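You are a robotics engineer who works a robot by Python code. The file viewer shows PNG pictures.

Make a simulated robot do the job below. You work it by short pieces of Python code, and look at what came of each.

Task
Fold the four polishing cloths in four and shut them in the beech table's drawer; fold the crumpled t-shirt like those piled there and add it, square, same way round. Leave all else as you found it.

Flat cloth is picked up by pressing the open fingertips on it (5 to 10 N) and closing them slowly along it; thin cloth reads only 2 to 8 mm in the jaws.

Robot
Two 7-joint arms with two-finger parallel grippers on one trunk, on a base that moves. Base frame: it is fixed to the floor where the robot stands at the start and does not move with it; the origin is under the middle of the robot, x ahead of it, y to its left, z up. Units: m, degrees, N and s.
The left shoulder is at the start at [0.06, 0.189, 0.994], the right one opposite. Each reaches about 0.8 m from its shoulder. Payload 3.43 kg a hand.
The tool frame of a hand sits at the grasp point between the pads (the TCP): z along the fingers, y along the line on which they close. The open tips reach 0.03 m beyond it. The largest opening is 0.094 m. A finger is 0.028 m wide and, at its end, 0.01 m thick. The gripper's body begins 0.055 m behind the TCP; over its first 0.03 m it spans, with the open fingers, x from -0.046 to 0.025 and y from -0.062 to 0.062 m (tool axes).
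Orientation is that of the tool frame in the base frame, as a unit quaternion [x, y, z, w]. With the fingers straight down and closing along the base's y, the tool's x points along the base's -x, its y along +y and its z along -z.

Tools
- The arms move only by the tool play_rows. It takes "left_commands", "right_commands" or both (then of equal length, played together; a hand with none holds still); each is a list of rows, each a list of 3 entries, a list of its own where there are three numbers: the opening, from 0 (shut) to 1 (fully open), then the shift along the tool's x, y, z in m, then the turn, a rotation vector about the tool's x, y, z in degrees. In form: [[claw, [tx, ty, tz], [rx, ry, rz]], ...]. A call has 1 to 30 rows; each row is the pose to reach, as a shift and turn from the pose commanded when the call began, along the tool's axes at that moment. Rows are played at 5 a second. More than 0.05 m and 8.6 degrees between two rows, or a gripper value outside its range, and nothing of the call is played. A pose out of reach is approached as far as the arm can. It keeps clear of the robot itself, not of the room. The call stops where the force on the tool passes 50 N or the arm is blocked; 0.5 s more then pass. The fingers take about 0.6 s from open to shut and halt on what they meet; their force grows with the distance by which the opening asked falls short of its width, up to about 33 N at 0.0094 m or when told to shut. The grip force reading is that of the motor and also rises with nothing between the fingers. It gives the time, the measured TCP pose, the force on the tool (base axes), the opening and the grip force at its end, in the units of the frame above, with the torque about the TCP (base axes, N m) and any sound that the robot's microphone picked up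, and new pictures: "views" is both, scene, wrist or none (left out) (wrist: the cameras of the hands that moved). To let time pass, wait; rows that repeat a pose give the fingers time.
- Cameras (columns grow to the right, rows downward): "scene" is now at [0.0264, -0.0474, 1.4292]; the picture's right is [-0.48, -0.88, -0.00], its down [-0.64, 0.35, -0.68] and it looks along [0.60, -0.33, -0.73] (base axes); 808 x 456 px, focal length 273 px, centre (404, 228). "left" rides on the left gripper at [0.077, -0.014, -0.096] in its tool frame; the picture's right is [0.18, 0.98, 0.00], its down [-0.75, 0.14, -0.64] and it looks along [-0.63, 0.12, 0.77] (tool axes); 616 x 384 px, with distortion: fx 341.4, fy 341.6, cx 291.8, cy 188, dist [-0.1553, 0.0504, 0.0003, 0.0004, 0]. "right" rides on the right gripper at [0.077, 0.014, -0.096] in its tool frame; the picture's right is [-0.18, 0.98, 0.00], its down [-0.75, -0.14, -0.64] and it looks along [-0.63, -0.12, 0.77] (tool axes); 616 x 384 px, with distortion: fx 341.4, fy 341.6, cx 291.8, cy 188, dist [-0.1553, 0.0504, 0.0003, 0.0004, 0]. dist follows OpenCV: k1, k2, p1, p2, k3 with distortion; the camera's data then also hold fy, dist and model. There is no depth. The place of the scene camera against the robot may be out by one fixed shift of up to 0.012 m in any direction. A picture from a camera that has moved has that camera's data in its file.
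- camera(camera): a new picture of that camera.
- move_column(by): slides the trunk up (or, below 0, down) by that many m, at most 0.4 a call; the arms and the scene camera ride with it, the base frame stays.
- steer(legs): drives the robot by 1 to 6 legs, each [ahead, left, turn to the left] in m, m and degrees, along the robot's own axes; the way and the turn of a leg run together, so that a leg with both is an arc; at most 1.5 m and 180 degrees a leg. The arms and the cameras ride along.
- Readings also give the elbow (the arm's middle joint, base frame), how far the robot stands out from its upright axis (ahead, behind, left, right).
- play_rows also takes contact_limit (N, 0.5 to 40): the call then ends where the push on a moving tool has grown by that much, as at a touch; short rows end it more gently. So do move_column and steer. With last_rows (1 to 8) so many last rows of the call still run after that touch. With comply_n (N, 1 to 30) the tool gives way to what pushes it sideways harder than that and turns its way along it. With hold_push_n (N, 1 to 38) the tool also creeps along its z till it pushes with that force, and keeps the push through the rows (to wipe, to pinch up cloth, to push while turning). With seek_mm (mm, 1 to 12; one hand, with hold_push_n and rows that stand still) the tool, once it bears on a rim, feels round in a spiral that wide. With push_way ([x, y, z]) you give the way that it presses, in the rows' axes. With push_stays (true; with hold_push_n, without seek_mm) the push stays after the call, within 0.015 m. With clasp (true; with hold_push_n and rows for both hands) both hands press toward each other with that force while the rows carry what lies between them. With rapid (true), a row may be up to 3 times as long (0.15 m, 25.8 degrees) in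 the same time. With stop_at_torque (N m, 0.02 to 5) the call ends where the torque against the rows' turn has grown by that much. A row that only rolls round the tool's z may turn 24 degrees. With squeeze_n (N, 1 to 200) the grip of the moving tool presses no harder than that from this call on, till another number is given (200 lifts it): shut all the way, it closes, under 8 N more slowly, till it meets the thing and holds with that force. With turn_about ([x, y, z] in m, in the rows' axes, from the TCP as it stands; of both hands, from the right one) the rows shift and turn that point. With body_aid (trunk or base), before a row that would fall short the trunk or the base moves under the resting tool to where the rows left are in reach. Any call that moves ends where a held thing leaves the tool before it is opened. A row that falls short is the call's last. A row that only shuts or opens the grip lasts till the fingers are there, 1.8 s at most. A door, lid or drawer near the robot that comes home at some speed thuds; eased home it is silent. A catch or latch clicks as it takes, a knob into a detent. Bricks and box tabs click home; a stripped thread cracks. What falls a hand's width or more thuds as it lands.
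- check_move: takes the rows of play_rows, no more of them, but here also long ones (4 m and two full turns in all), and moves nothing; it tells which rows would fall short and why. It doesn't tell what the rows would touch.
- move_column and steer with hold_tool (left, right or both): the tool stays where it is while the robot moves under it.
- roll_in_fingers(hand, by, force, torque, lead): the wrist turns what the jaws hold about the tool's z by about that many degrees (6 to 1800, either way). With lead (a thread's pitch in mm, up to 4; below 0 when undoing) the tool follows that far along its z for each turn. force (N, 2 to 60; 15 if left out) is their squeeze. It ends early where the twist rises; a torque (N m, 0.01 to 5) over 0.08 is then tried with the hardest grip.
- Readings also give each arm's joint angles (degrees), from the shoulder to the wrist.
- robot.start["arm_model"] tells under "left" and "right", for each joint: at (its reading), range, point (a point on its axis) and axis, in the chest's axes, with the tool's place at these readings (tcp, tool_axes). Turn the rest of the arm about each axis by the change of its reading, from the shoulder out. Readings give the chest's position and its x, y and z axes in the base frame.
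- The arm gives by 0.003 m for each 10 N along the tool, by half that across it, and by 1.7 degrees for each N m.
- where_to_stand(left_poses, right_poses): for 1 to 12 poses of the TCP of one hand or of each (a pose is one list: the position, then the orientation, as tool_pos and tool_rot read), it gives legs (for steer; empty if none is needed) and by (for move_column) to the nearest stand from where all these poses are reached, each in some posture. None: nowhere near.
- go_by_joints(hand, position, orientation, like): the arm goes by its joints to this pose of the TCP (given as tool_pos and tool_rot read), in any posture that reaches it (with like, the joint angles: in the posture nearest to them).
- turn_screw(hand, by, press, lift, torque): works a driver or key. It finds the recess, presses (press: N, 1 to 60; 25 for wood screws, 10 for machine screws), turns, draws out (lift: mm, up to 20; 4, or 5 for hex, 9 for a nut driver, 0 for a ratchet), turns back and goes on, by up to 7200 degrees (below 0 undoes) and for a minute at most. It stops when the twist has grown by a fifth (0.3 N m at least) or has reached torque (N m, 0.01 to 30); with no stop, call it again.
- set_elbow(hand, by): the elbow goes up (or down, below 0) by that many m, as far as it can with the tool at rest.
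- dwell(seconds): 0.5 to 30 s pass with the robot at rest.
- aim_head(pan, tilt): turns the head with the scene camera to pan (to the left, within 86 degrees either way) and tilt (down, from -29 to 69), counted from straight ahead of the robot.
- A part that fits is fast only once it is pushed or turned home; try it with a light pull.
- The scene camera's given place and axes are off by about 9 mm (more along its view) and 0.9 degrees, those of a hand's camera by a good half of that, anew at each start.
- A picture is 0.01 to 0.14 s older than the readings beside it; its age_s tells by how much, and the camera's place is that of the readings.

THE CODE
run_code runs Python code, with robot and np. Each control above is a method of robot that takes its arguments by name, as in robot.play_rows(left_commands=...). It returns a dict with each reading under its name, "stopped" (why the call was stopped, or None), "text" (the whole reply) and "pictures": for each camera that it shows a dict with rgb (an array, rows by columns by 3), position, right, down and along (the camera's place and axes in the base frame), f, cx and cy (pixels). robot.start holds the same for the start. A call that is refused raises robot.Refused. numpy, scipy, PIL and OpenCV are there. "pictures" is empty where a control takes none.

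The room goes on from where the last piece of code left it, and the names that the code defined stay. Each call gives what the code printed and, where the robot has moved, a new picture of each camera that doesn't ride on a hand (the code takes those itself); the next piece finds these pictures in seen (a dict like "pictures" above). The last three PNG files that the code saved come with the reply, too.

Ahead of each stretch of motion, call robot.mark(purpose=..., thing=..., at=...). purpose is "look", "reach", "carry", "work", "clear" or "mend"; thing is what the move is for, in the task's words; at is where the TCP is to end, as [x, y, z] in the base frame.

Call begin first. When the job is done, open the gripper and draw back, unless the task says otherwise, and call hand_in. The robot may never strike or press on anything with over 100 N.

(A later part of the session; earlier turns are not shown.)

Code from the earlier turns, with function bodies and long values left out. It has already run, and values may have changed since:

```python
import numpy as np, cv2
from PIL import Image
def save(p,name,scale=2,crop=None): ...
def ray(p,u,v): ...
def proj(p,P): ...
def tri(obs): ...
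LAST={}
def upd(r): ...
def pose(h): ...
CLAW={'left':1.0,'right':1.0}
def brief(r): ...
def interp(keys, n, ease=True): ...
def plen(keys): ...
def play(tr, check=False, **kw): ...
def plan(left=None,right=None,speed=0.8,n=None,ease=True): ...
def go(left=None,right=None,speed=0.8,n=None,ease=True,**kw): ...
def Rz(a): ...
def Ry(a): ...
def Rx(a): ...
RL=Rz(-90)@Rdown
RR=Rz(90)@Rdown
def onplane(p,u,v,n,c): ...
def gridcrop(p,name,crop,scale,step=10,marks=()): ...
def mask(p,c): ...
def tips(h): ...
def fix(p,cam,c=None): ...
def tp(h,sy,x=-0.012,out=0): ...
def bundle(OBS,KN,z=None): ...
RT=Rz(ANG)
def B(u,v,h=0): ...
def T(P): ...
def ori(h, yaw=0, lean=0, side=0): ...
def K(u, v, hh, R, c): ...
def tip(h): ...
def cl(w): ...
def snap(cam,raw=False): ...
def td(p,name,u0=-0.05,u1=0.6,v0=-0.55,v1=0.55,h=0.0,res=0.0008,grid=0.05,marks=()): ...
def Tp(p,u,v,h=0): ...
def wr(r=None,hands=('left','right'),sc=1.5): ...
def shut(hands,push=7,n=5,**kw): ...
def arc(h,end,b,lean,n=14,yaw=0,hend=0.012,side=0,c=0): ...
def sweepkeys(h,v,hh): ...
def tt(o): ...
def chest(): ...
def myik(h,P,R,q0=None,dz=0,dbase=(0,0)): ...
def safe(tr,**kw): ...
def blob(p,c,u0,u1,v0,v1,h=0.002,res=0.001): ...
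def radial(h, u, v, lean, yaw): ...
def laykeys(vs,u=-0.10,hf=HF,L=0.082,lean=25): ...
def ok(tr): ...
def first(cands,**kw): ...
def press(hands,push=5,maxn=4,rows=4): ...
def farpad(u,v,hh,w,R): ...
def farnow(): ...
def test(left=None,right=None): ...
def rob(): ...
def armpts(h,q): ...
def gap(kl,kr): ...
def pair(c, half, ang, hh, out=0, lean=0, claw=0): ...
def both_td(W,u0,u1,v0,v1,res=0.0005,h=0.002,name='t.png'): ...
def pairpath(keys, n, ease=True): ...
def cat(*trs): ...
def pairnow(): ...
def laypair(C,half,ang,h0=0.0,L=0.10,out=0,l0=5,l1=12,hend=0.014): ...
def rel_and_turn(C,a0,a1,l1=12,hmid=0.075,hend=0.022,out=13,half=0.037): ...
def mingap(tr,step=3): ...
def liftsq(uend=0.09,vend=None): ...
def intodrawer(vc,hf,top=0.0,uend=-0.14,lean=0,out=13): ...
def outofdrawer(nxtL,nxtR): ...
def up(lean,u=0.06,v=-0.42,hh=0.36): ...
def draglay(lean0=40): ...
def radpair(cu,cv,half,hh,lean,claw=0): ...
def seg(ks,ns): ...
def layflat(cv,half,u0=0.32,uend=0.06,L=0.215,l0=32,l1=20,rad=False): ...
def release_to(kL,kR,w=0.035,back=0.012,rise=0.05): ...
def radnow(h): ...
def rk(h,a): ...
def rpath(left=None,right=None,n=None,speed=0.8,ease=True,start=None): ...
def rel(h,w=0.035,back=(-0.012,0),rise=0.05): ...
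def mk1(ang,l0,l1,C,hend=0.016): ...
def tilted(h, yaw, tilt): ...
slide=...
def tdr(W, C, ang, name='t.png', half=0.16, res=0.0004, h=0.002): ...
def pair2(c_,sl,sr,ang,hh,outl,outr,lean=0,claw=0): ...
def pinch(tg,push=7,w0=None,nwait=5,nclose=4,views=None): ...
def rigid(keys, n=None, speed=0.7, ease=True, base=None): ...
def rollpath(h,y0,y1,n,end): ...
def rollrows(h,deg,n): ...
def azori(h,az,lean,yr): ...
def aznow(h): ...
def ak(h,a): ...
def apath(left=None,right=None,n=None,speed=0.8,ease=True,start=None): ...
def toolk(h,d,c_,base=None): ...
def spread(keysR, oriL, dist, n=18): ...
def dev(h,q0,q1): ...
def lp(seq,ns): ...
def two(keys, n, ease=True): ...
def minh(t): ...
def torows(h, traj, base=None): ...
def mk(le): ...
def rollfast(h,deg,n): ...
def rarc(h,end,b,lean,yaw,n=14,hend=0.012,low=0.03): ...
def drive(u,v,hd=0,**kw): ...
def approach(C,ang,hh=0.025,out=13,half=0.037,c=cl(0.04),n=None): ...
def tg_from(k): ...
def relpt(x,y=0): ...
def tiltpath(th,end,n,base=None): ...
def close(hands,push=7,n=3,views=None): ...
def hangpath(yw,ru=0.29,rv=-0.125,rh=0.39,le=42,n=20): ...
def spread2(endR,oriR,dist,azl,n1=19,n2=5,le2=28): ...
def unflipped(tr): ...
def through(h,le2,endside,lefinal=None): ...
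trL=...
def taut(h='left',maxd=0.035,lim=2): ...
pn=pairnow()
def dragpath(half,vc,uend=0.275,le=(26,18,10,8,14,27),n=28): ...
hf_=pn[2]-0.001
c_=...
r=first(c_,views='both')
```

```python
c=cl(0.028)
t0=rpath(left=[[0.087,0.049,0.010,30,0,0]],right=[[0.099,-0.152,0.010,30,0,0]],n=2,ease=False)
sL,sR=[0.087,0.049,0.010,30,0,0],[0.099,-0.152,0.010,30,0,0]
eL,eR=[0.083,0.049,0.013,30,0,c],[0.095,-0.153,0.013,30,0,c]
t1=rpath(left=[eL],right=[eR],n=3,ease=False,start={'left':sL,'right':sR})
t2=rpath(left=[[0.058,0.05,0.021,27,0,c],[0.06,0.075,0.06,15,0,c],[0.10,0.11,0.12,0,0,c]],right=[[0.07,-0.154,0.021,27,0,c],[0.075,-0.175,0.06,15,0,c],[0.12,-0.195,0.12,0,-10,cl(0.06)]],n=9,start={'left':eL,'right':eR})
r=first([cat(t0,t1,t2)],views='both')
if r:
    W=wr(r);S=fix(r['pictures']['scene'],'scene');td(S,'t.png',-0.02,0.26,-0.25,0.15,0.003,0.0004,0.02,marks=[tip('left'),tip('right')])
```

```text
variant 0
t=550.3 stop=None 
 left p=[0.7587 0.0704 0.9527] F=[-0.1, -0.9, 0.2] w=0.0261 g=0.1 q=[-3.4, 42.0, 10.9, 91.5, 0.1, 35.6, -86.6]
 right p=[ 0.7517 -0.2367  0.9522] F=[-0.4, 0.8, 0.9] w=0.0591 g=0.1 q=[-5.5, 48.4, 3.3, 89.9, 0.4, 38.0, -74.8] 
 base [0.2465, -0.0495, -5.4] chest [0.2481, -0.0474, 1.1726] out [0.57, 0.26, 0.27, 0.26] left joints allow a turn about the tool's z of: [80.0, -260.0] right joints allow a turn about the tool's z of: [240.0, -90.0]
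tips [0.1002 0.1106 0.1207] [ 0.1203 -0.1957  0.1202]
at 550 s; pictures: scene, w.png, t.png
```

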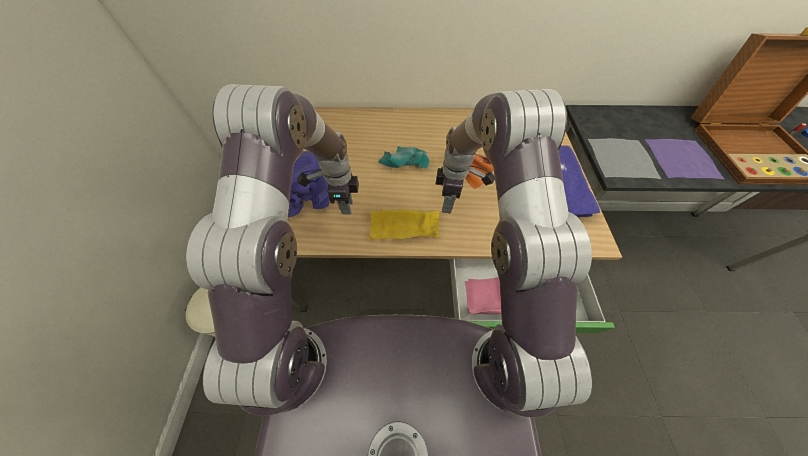

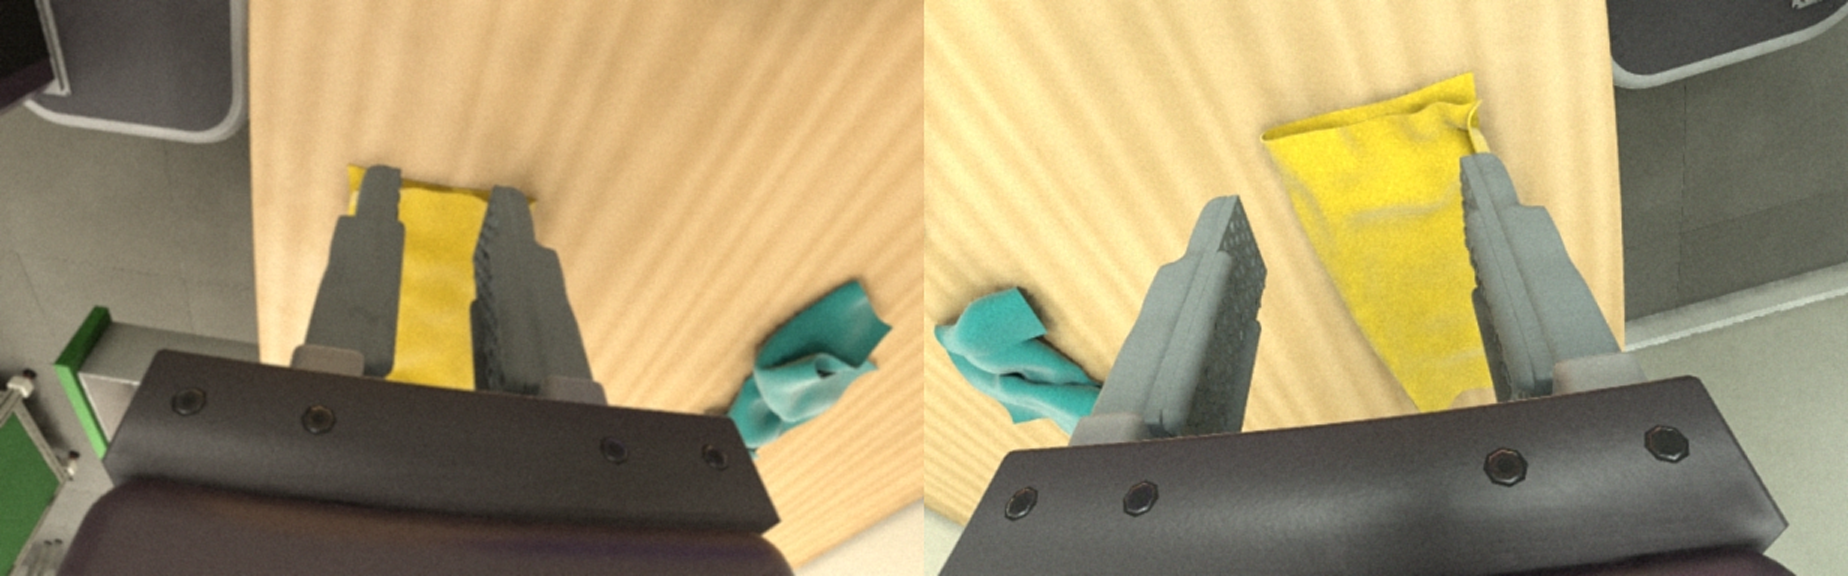

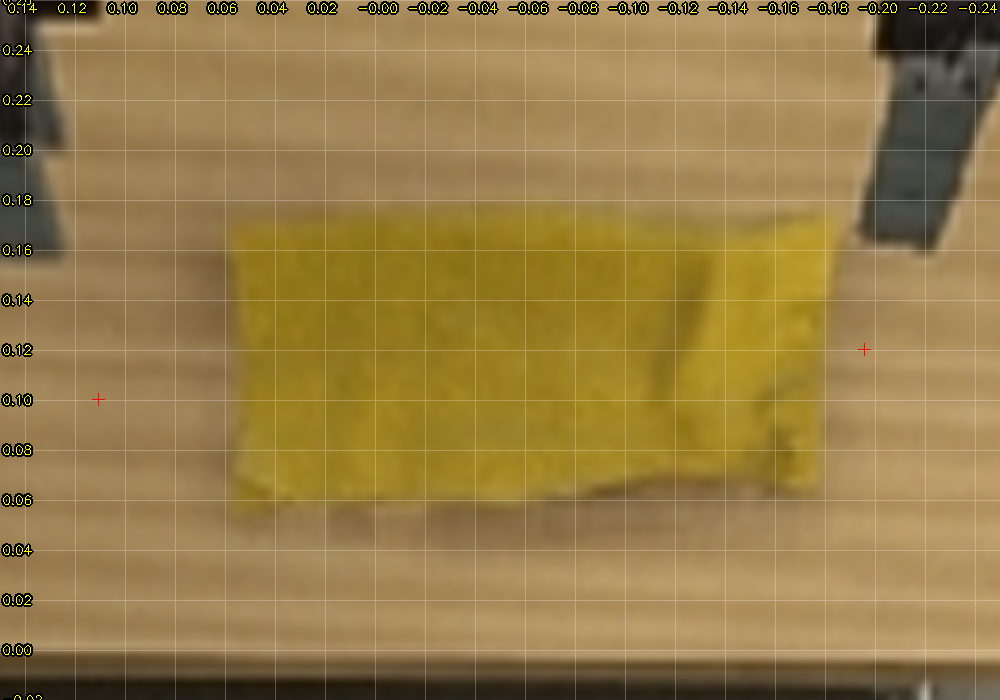

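```python
robot.mark(purpose='work',thing='yellow polishing cloth: turn the half so one end overhangs the edge',at=list(map(float,B(0.093,-0.055,0.033))))
b=blob(S,'yellow',-0.02,0.26,-0.25,0.15)
C=np.array([0.115,-0.062]);co=cl(0.088)
r=first([plan(right=[K(0.115,-0.10,0.07,ori('right',-70),co),K(C[0],C[1],0.035,ori('right',-89),co),K(C[0],C[1],0.007,ori('right',-89),co)],left=[K(0.06,0.14,0.12,ori('left'),cl(0.03))])])
if r:
    r=press(['right'],push=5,maxn=4,rows=3)
```

```text
yellow centroid [ 0.1191 -0.0597] rect [ 0.119  -0.0643  0.1194  0.246   1.7014] area 0.0262 {'FL': array([0.167, 0.057], dtype=float32), 'FR': array([ 0.174, -0.181], dtype=float32), 'NL': array([0.056, 0.055], dtype=float32), 'NR': array([ 0.066, -0.175], dtype=float32)}
variant 0
t=553.9 stop=None 
 left p=[0.7214 0.1033 0.9514] F=[0.2, -0.6, 0.5] w=0.0290 g=0.1 q=[0.5, 35.6, 14.6, 100.7, 0.1, 29.1, -90.4]
 right p=[ 0.7577 -0.1024  0.8388] F=[-0.5, 0.5, 0.7] w=0.0871 g=0.0 q=[-21.5, 66.9, 5.3, 73.9, 0.1, 33.8, 20.2] 
 base [0.2466, -0.0495, -5.4] chest [0.2479, -0.0465, 1.1726] out [0.57, 0.26, 0.3, 0.27] left joints allow a turn about the tool's z of: [80.0, -260.0] right joints allow a turn about the tool's z of: [150.0, -190.0]
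tips [0.0603 0.1402 0.1194] [ 0.1144 -0.0615  0.0068]
pressed {'right': (array([ 0.1147, -0.062 ,  0.0011]), [-1.0, 0.3, 4.8])}
at 556 s; pictures: scene
```

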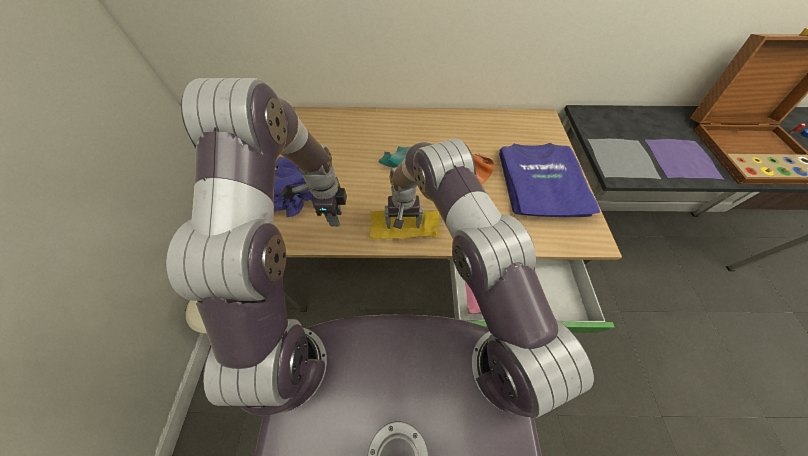

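```python
tr=slide([(0.125,-0.06,-50),(0.12,-0.057,-10),(0.091,-0.055,-1)],16)
r=first([tr],hold_push_n=4.5,views='both')
if r:
    W=wr(r);S=fix(r['pictures']['scene'],'scene');td(W['right'],'t.png',-0.06,0.24,-0.16,0.04,0.002,0.0004,0.02,marks=[tip('right')])
```

```text
variant 0
t=559.3 stop=None 
 left p=[0.7212 0.1033 0.9514] F=[0.2, -0.6, 0.6] w=0.0290 g=0.1 q=[0.4, 35.6, 14.6, 100.6, 0.1, 29.2, -90.4]
 right p=[ 0.7351 -0.093   0.833 ] F=[0.6, 0.3, 3.4] w=0.0871 g=0.2 q=[-23.4, 63.6, 9.3, 77.4, -0.1, 29.5, -65.6] 
 base [0.2466, -0.0495, -5.4] chest [0.2476, -0.0464, 1.1727] out [0.55, 0.26, 0.3, 0.27] right joints allow a turn about the tool's z of: [240.0, -100.0]
tips [0.0601 0.1402 0.1194] [ 0.0912 -0.0541  0.001 ]
at 559 s; pictures: scene, w.png, t.png
```

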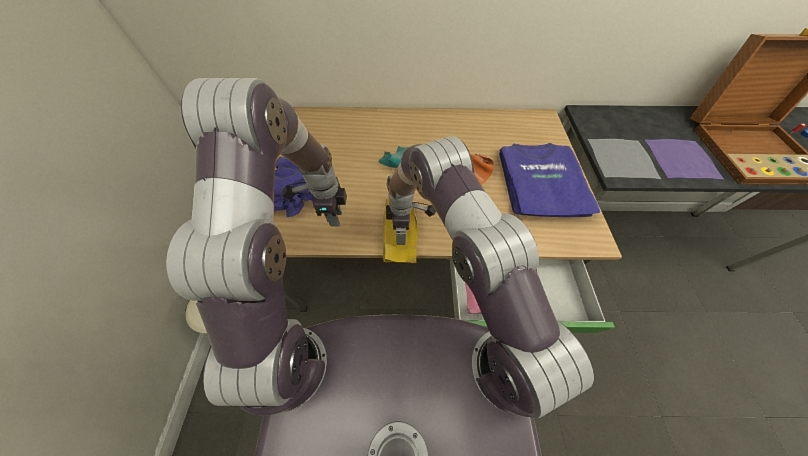

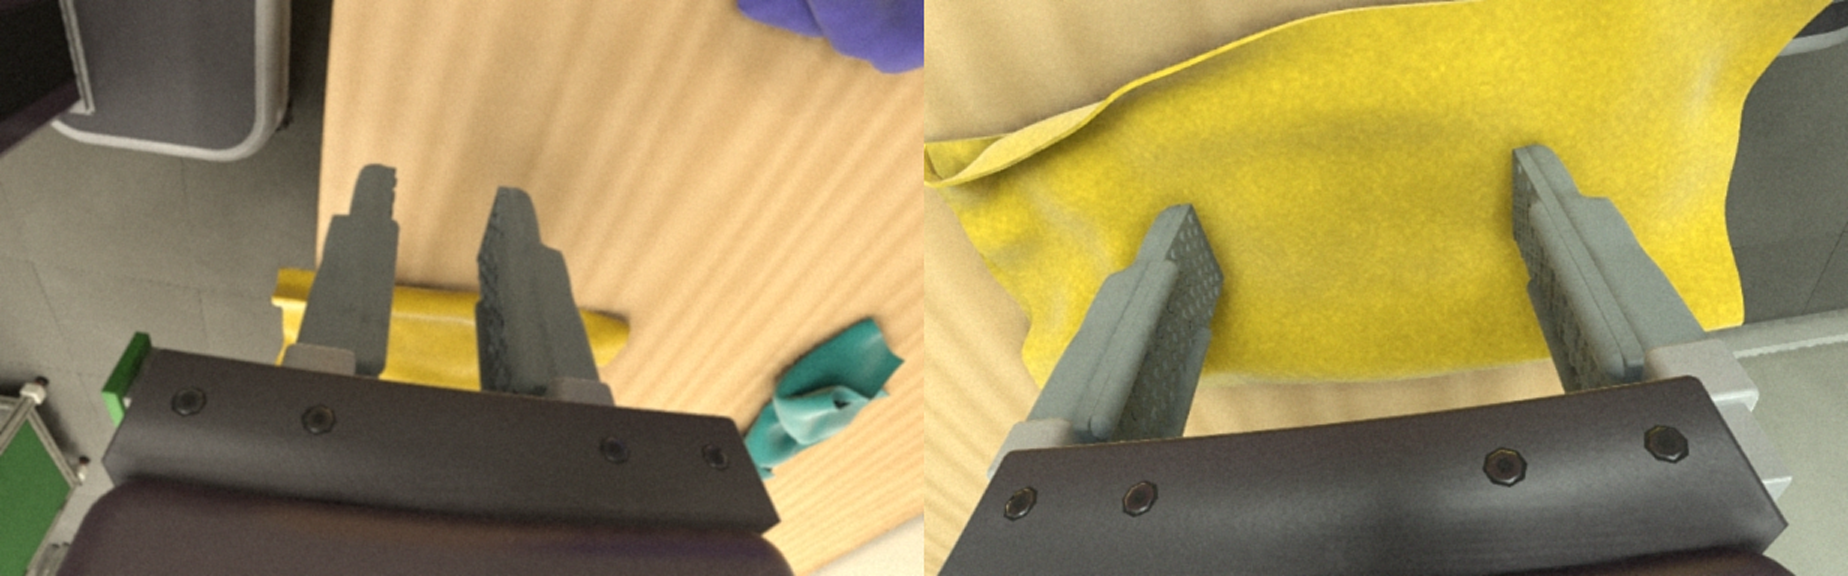

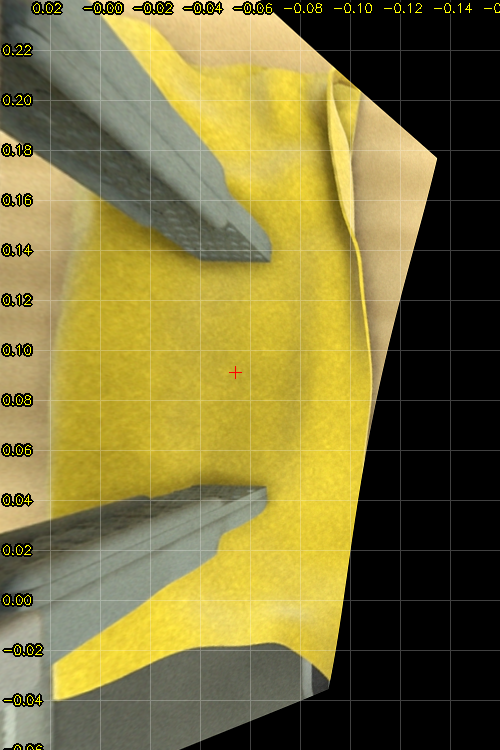

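```python
robot.mark(purpose='reach',thing='yellow polishing cloth, overhanging end',at=list(map(float,B(-0.03,-0.055,0.02))))
t_=tip('right')
r=play(plan(right=[K(t_[0],t_[1],0.03,ori('right',0),co),K(t_[0]+0.005,-0.13,0.09,ori('right',0),cl(0.04))],left=[K(0.09,0.05,0.09,ori('left'),cl(0.04))]))
r=drive(-0.525,-0.055);print(tip('left'),tip('right'))
W=wr(None);S=snap('scene');td(S,'t.png',-0.06,0.24,-0.2,0.1,0.003,0.0004,0.02,marks=[tip('left'),tip('right')])
```

```text
stopped None rob [-0.5253 -0.0543 -0.2   ]
[-0.0351  0.0472  0.0903] [-0.0296 -0.1337  0.0883]
at 563 s; pictures: scene, w.png, t.png
```

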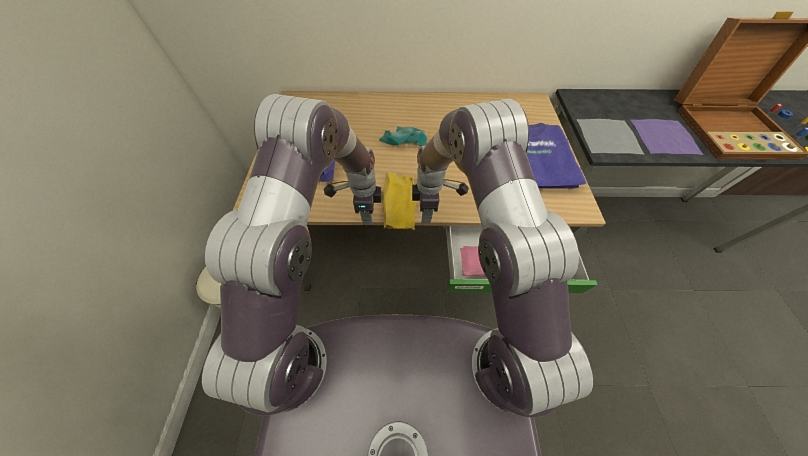

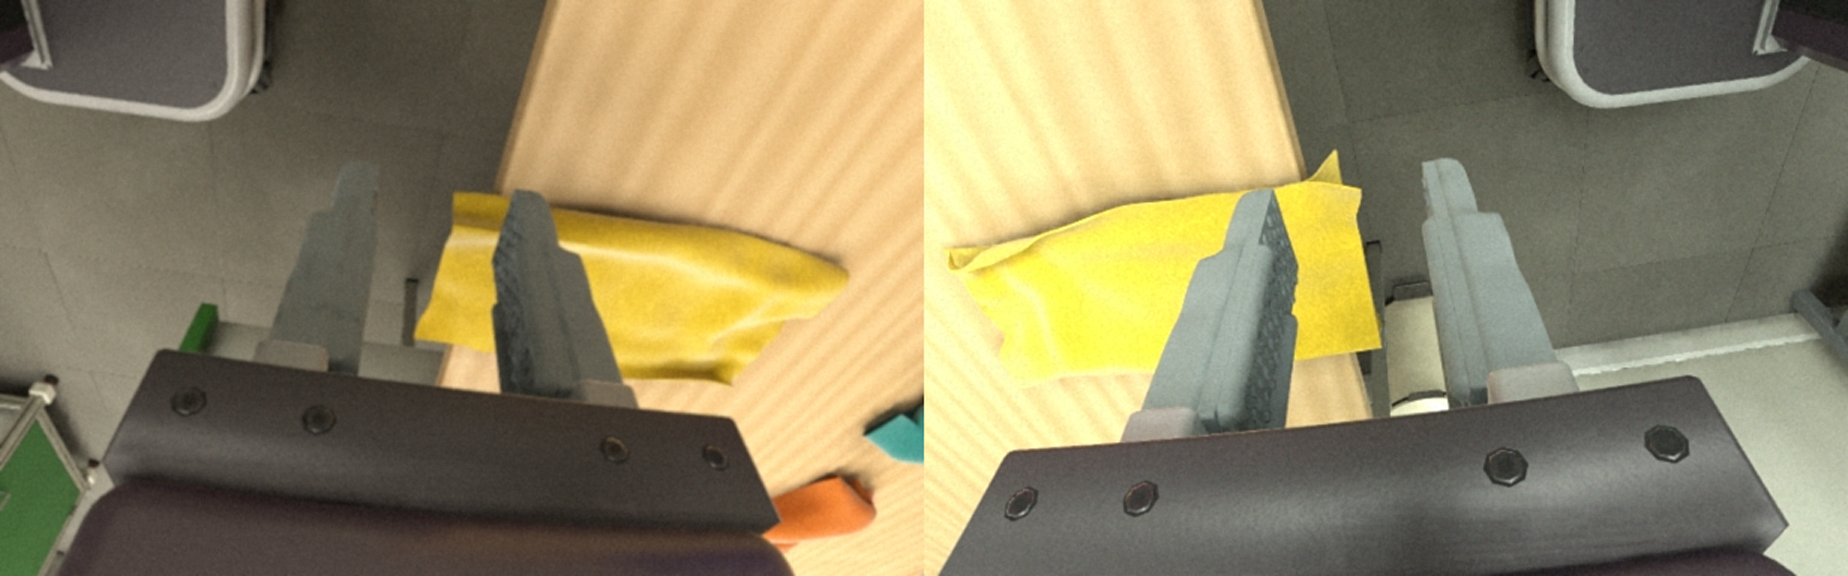

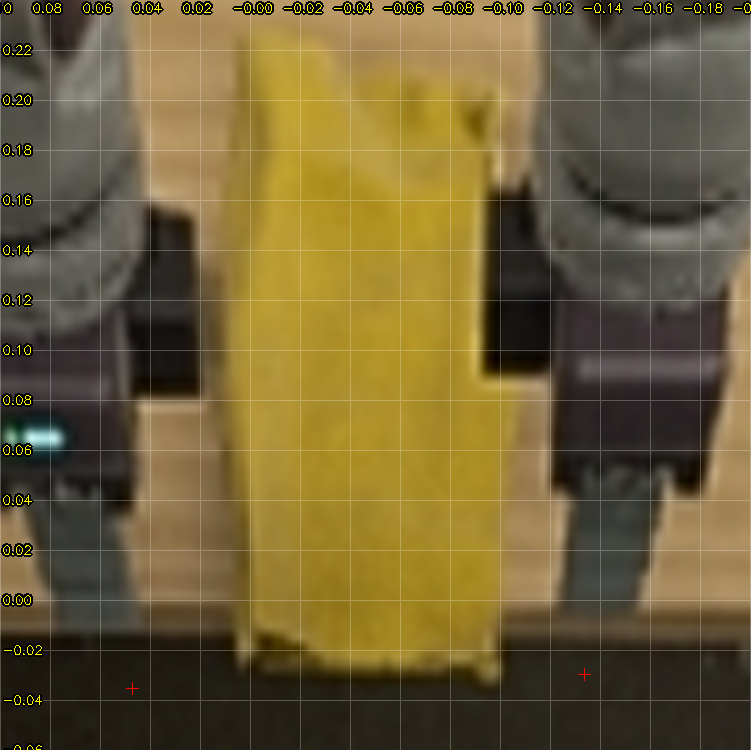

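```python
L_,Rc=W['left'],W['right']
for nm,obs in (('R top',[(Rc,291.5,125.5),(L_,277,225)]),('L top',[(Rc,304,232),(L_,302,151)]),('L bottom',[(L_,303,128),(S,*proj(S,B(-0.027,0.003,0.003)))]),('R bottom',[(Rc,274,100),(S,*proj(S,B(-0.032,-0.097,0.003)))])):
    X,e=tri(obs);print(nm,T(X),e)
def frontpose(u,vc,half,hh,lean,w,out=13): return pair((u,vc),half,0,hh,out,lean,cl(w))
for le in (75,65,55):
    a=frontpose(-0.006,-0.052,0.038,-0.002,le,0.04);print(le,gap(*a))
```

```text
R top [-0.0223 -0.0956  0.0064] [array([-4.5,  1.1]), array([-3.6, -0.7])]
L top [-0.0172 -0.0048  0.0212] [array([-1.6,  0.4]), array([-2. , -0.5])]
L bottom [-0.0182  0.0017 -0.0048] [array([-3.5, -4.3]), array([ 0.6, -1. ])]
R bottom [-0.0121 -0.099  -0.0315] [array([-0.6,  0.9]), array([0.1, 0.2])]
75 (np.float64(0.034), array([-22.,  68.,  47.,  76.,   9., -87., -85.]), array([-23.,  70.,  45.,  78.,   9., -87., -85.]))
65 (np.float64(0.029), array([-21.,  61.,  46.,  83.,   7., -75., -83.]), array([-22.,  62.,  43.,  84.,   7., -76., -83.]))
55 (np.float64(0.031), array([-20.,  56.,  43.,  88.,   4., -62., -81.]), array([-20.,  57.,  40.,  89.,   4., -63., -80.]))
at 563 s; pictures: none, as the robot has not moved
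```

```python
vc=-0.05;co=cl(0.05)
cands=[]
for le in (78,72):
    t1=rpath(left=[[-0.06,0.03,0.06,25,0,co],[-0.065,0.005,0.02,le-12,0,co]],right=[[-0.06,-0.125,0.06,25,0,co],[-0.065,-0.105,0.02,le-12,0,co]],ease=False)
    a=frontpose(-0.06,vc,0.05,0.006,le,0.05)
    cands.append(cat(t1,{'left':interp([t1['left'][-1],a[0]],3,True),'right':interp([t1['right'][-1],a[1]],3,True)}))
print([mingap(t) for t in cands])
r=first(cands,views='both')
if r: W=wr(r)
```

```text
[np.float64(0.031), np.float64(0.037)]
variant 0
t=565.6 stop=None 
 left p=[ 0.561  -0.016   0.8138] F=[0.0, -0.5, 0.8] w=0.0472 g=0.0 q=[-24.1, 68.3, 53.0, 80.4, 10.9, -99.9, -83.4]
 right p=[ 0.5506 -0.13    0.8147] F=[-0.5, 0.9, 0.7] w=0.0488 g=0.1 q=[-26.3, 69.8, 49.5, 82.6, 12.6, -100.0, -82.7] 
 base [0.121, -0.0395, -5.2] chest [0.1217, -0.0384, 1.1728] out [0.48, 0.25, 0.28, 0.28] left joints allow a turn about the tool's z of: [90.0, -250.0] right joints allow a turn about the tool's z of: [250.0, -90.0]
tips [-0.0605  0.0006  0.0058] [-0.0609 -0.1003  0.0067]
at 566 s; pictures: scene, w.png
```

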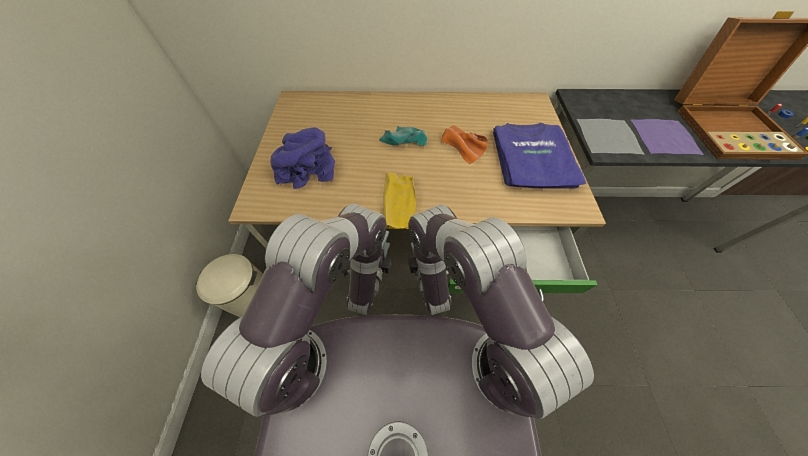

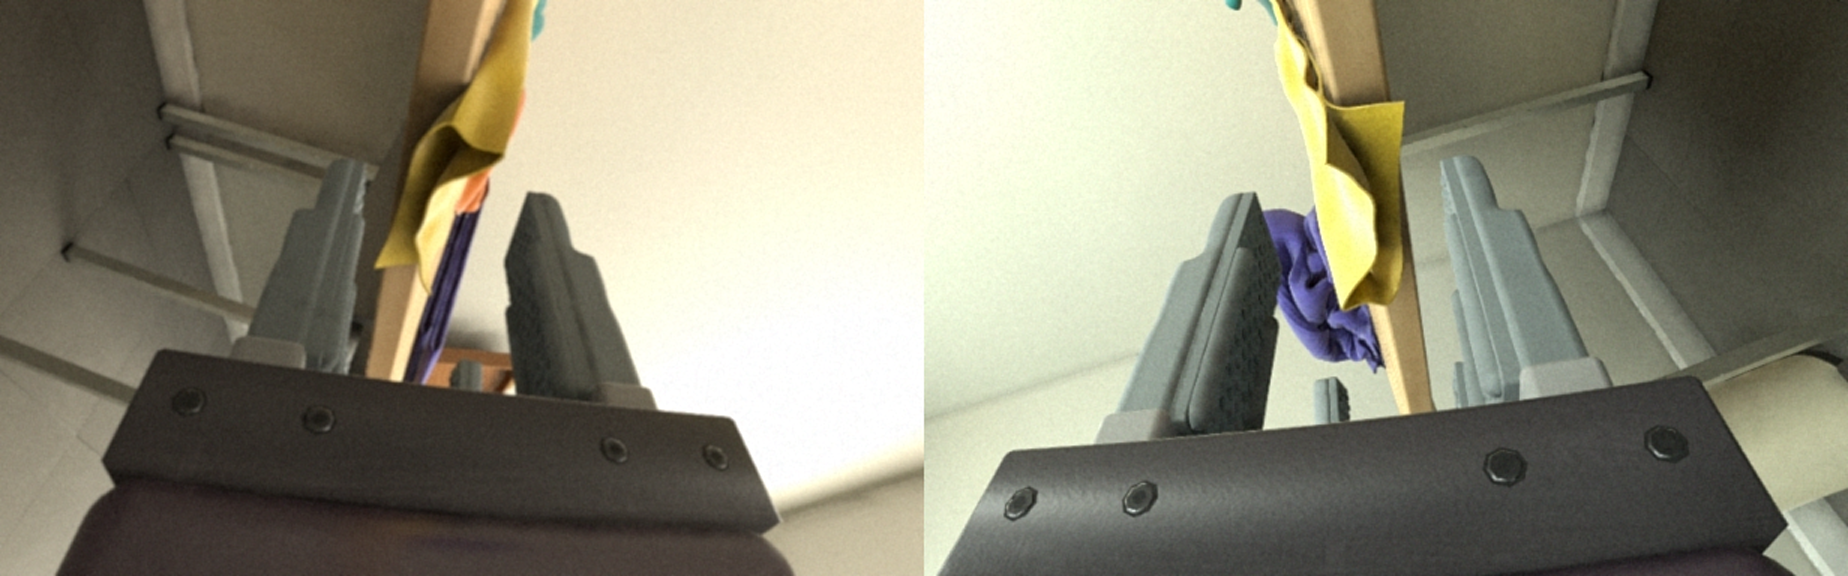

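```python
L_,Rc=W['left'],W['right']
for nm,obs in (('R bottom',[(Rc,320.7,67.5),(L_,250,178.5)]),('R top',[(Rc,269.5,110),(L_,285,195)]),('L tube bottom',[(Rc,311,202),(L_,300,84)]),('L tube top',[(Rc,279,208),(L_,335,104)]),('top mid dip',[(Rc,299,135),(L_,277,160)]),('bottom mid',[(Rc,315,150),(L_,275,110)])):
    X,e=tri(obs);print(nm,T(X),e)
gridcrop(L_,'a.png',(230,0,370,220),4,20);gridcrop(Rc,'b.png',(220,0,360,230),4,20)
a=np.array(Image.open('a.png'));b=np.array(Image.open('b.png'));Image.fromarray(np.concatenate([a,b[:a.shape[0]]],1)).save('c.png')
def onu(p,px,py,u):
    o,d=ray(p,px,py);o=T(o);d=RT.T@d;return o+d*(u-o[0])/d[0]
print('lip',onu(Rc,308,40,0),onu(Rc,270,20,0),onu(L_,283,30,0),onu(L_,318,30,0))
```

```text
R bottom [-0.0148 -0.0996 -0.021 ] [array([-4.8,  0.8]), array([-3.4, -0.4])]
R top [-0.0257 -0.0907  0.0097] [array([-1.7,  0.5]), array([-1.3, -0.4])]
L tube bottom [-0.0245  0.0015  0.0004] [array([-2.4,  0.6]), array([-3.5, -0.9])]
L tube top [-0.0248 -0.0036  0.0221] [array([-0.2,  0.1]), array([-0.3, -0.1])]
top mid dip [-0.0211 -0.063  -0.0024] [array([-2.4,  0.6]), array([-2.2, -0.5])]
bottom mid [-0.0088 -0.0334 -0.0119] [array([-2.5,  0.5]), array([-2.8, -0.5])]
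lip [ 0.     -0.1082 -0.0223] [ 0.     -0.125  -0.0048] [ 0.      0.0143 -0.0155] [0.     0.0199 0.0025]
at 566 s; pictures: a.png, b.png, c.png
```

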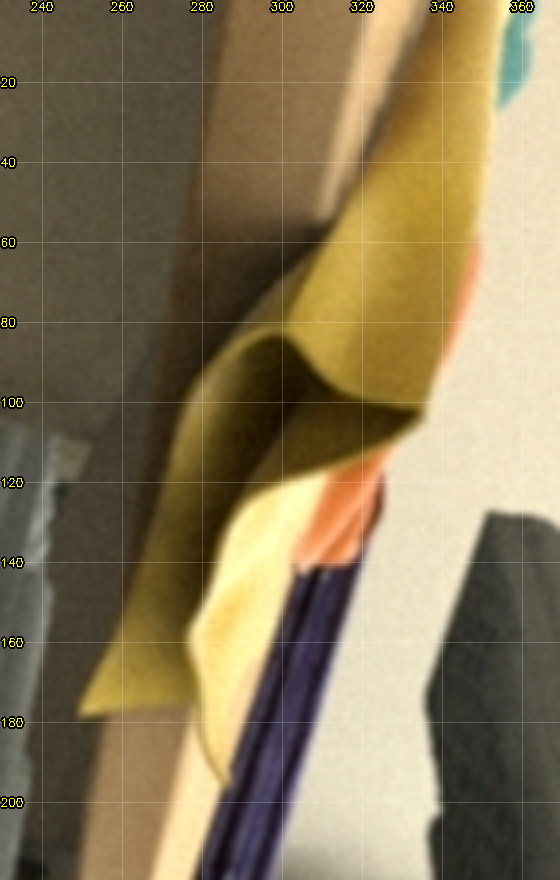

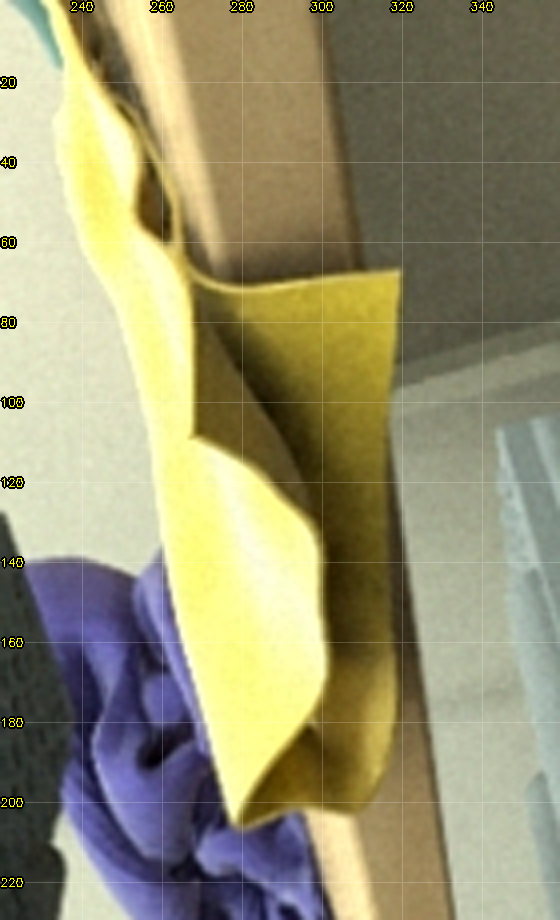

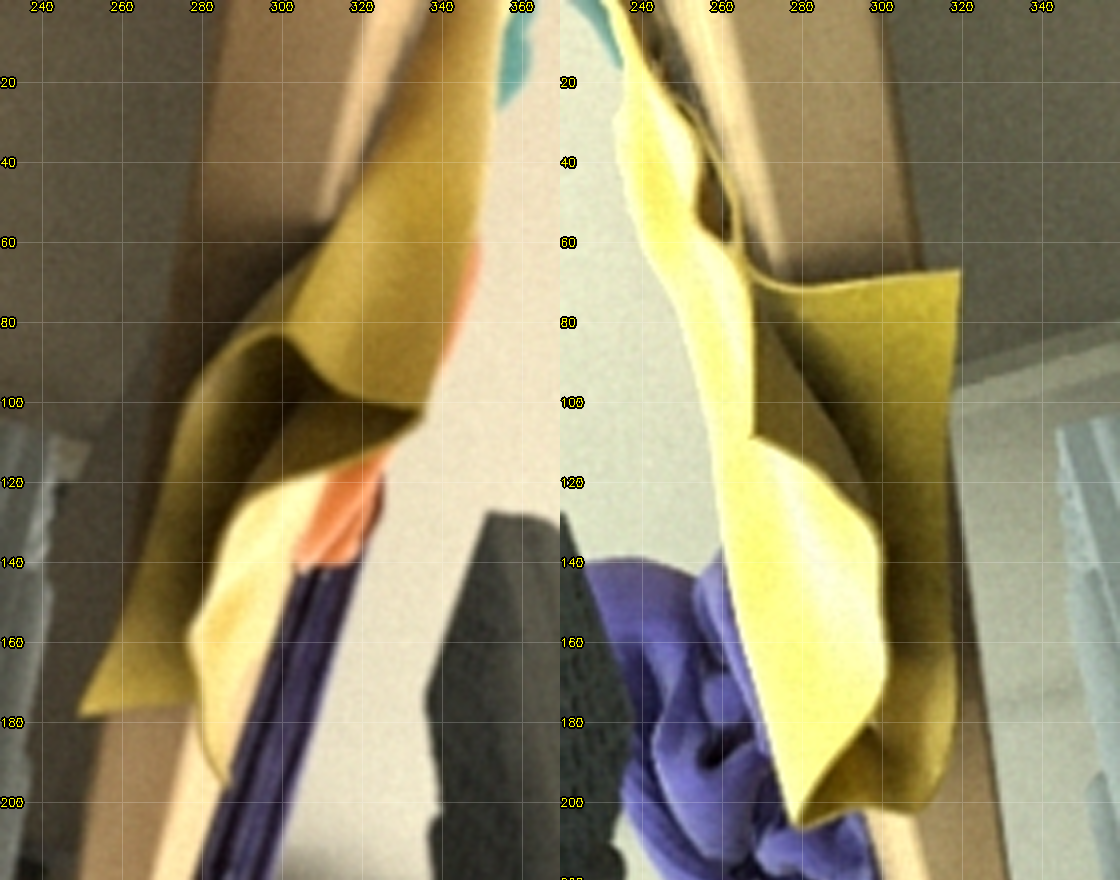

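```python
def lowpad(h,u,v,hh,w,lean=78,out=13):
    R=RT@Ry(-lean)@Rx(-out if h=='left' else out)@(RL if h=='left' else RR);s=np.radians(lean)
    return K(u+w/2*np.cos(s),v,hh+w/2*np.sin(s),R,cl(w) if w>0 else 0)
vL,vR=-0.011,-0.086
kL=[(*pose('left'),CLAW['left'])]+[lowpad('left',u,vL,hh,w) for u,hh,w in((-0.04,-0.022,0.052),(-0.006,-0.022,0.052),(-0.012,-0.013,0.04),(-0.017,-0.003,0.026),(-0.006,-0.002,0.024))]
kR=[(*pose('right'),CLAW['right'])]+[lowpad('right',u,vR,hh,w) for u,hh,w in((-0.04,-0.027,0.05),(-0.005,-0.027,0.05),(-0.012,-0.016,0.037),(-0.018,-0.003,0.022),(-0.006,-0.002,0.02))]
tr=seg({'left':kL,'right':kR},[2,3,2,2,2]);print(mingap(tr))
r=first([tr],views='both')
if r: W=wr(r)
```

```text
0.028
variant 0
t=568.4 stop=None 
 left p=[ 0.6171 -0.0326  0.8184] F=[-0.2, -0.8, 0.7] w=0.0211 g=0.0 q=[-21.5, 68.2, 47.3, 76.2, 8.5, -90.1, -85.6]
 right p=[ 0.6094 -0.1208  0.8159] F=[-0.3, 0.8, 0.7] w=0.0198 g=0.0 q=[-23.8, 70.2, 43.6, 77.8, 10.2, -89.5, -84.8] 
 base [0.121, -0.0395, -5.2] chest [0.1219, -0.0384, 1.1727] out [0.53, 0.25, 0.27, 0.28] left joints allow a turn about the tool's z of: [80.0, -250.0] right joints allow a turn about the tool's z of: [250.0, -80.0]
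tips [-0.0031 -0.0109  0.0104] [-0.0031 -0.0862  0.0077]
at 568 s; pictures: scene, w.png
```

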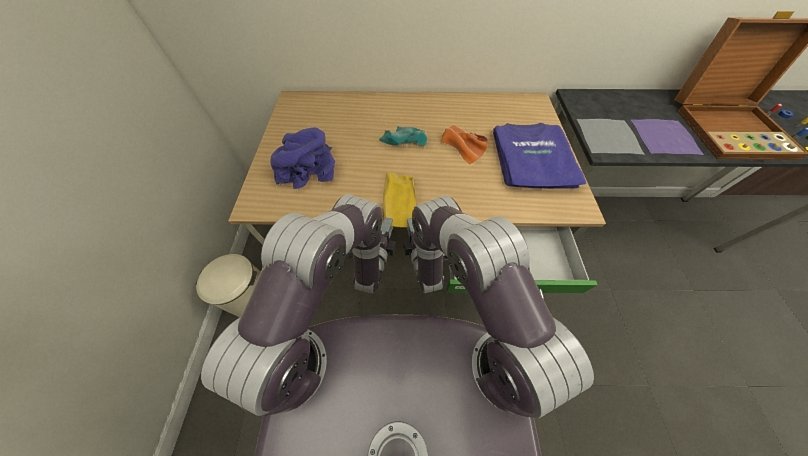

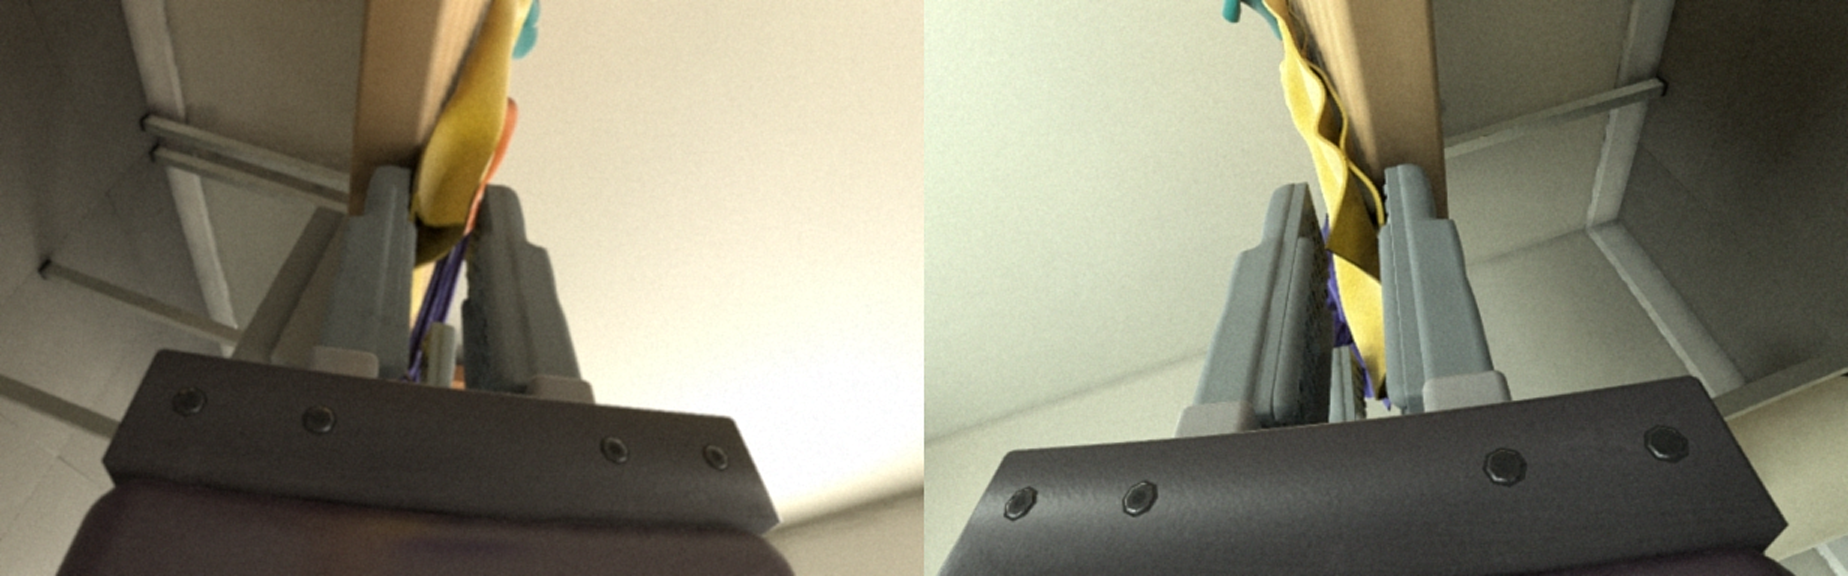

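```python
S=snap('scene');save(S,'s.png',2)
W=wr()
print(tip('left'),tip('right'),rob(),CLAW,LAST['left_joint angles'],LAST['right_joint angles'])
print(RL,RR)
```

```text
[-0.0031 -0.0109  0.0104] [-0.0031 -0.0862  0.0077] [-0.5253 -0.0544 -0.2   ] {'left': 0.23783783783783782, 'right': 0.19459459459459463} [-21.5, 68.2, 47.3, 76.2, 8.5, -90.1, -85.6] [-23.8, 70.2, 43.6, 77.8, 10.2, -89.5, -84.8]
[[-0.  1.  0.]
 [ 1.  0.  0.]
 [ 0.  0. -1.]] [[-0. -1.  0.]
 [-1.  0.  0.]
 [ 0.  0. -1.]]
at 568 s; pictures: s.png, w.png
```

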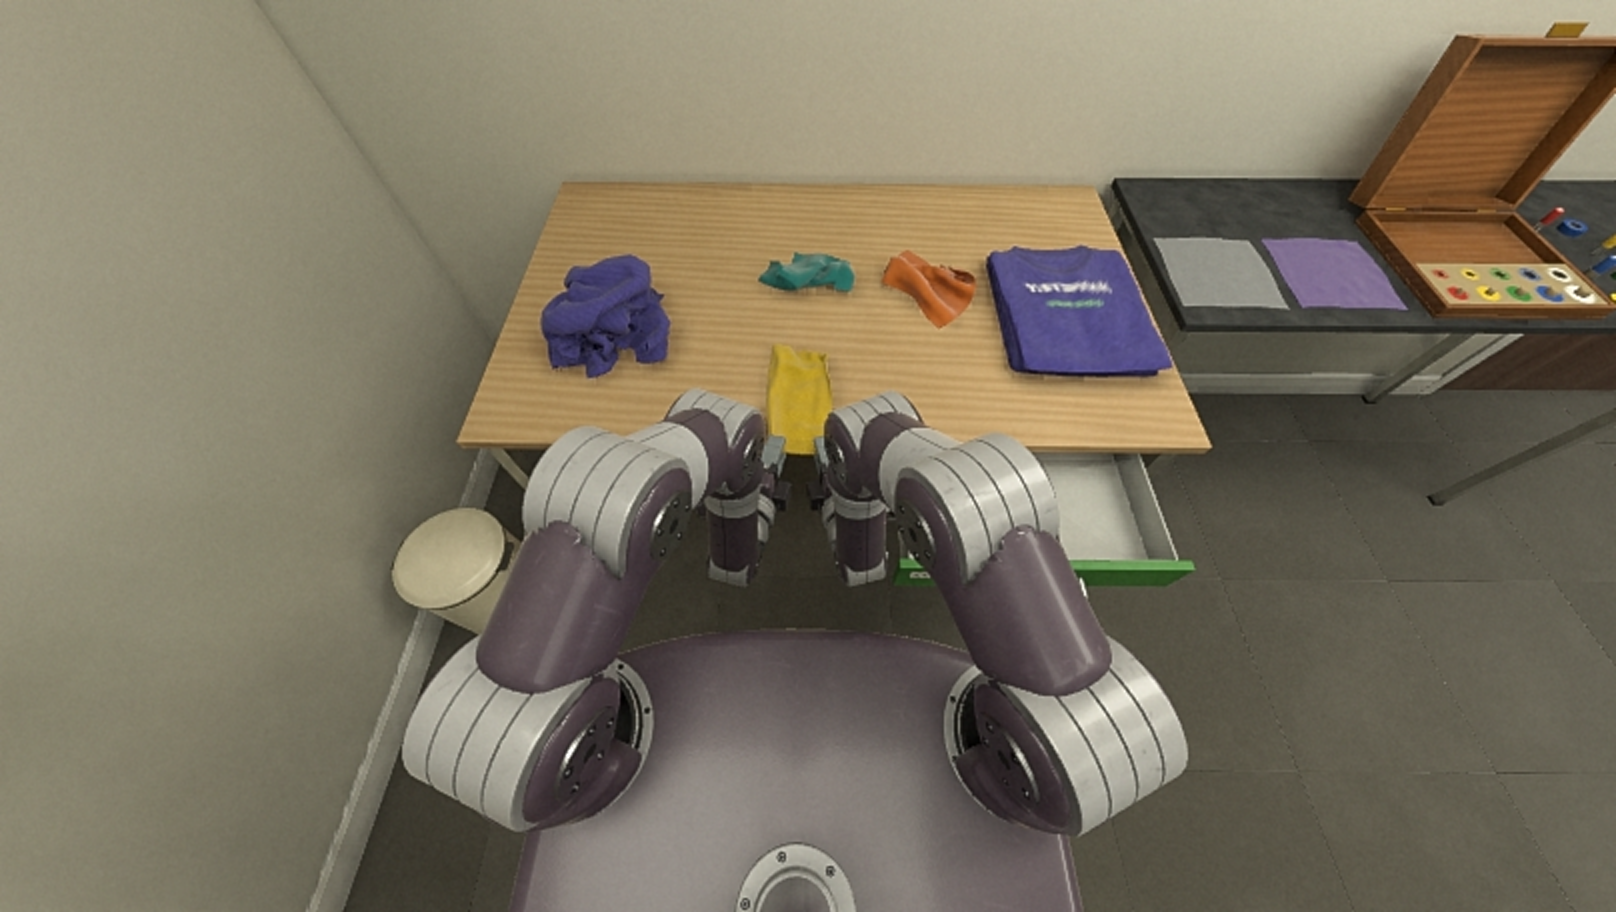

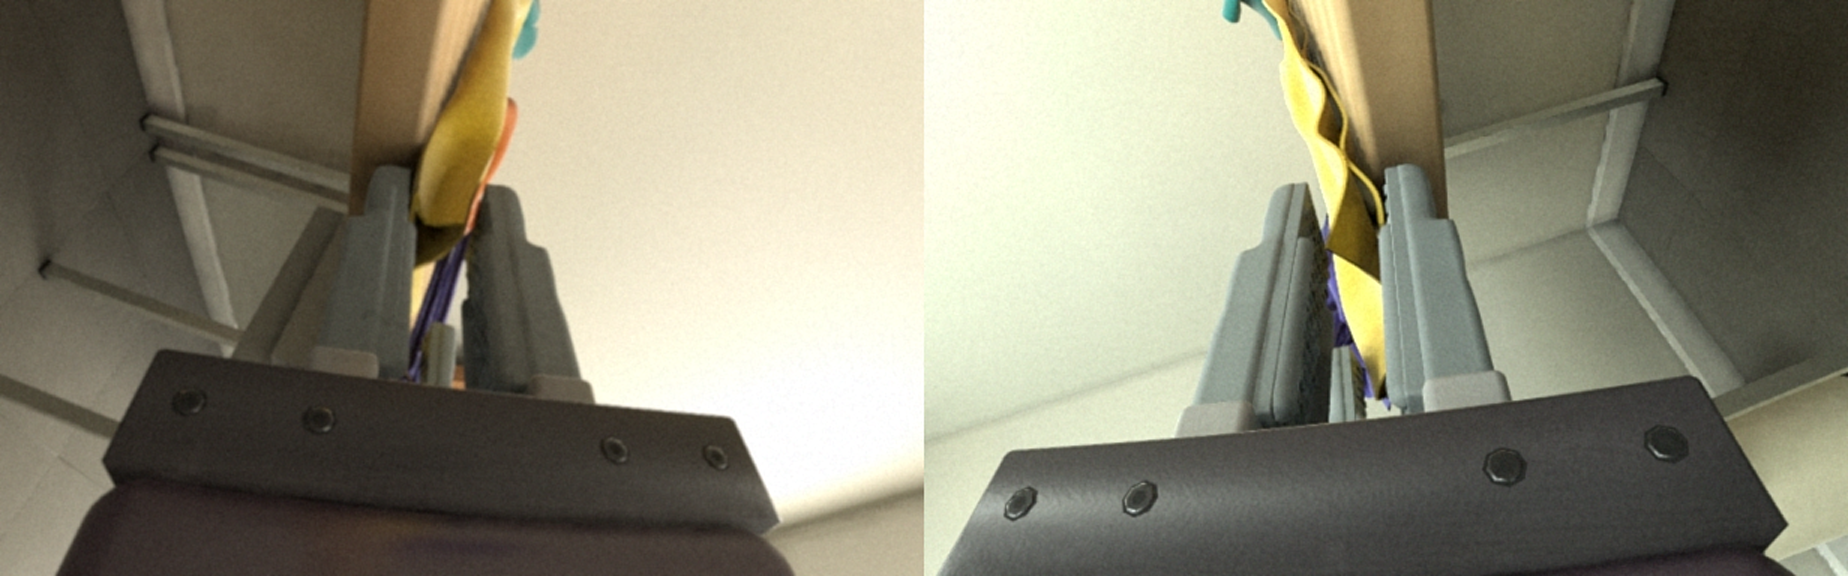

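```python
robot.mark(purpose='reach',thing='yellow polishing cloth',at=[float(x) for x in pose('right')[0]])
tr={}
for h in('left','right'):
    t=tip(h);R=pose(h)[1]
    tr[h]=[K(t[0]-0.0003,t[1],t[2]-0.001,R,cl(0.014)),K(t[0]-0.0006,t[1],0.0065,R,0),K(t[0]-0.001,t[1],0.006,R,0),K(t[0]-0.001,t[1],0.006,R,0)]
r=play(tr,views='wrist');brief(r);W=wr(r)
```

```text
t=569.4 stop=None 
 left p=[ 0.6155 -0.0334  0.8141] F=[-0.1, -0.5, 0.7] w=0.0036 g=11.5 q=[-21.8, 69.1, 47.2, 75.5, 8.8, -90.1, -85.5]
 right p=[ 0.6083 -0.1205  0.8137] F=[-0.2, 0.9, 0.7] w=0.0026 g=32.7 q=[-23.9, 70.5, 43.6, 77.5, 10.3, -89.5, -84.7] 
 base [0.121, -0.0395, -5.2] chest [0.122, -0.0384, 1.1727] out [0.53, 0.25, 0.27, 0.28] left joints allow a turn about the tool's z of: [80.0, -250.0] right joints allow a turn about the tool's z of: [250.0, -80.0]
at 569 s; pictures: scene, w.png
```

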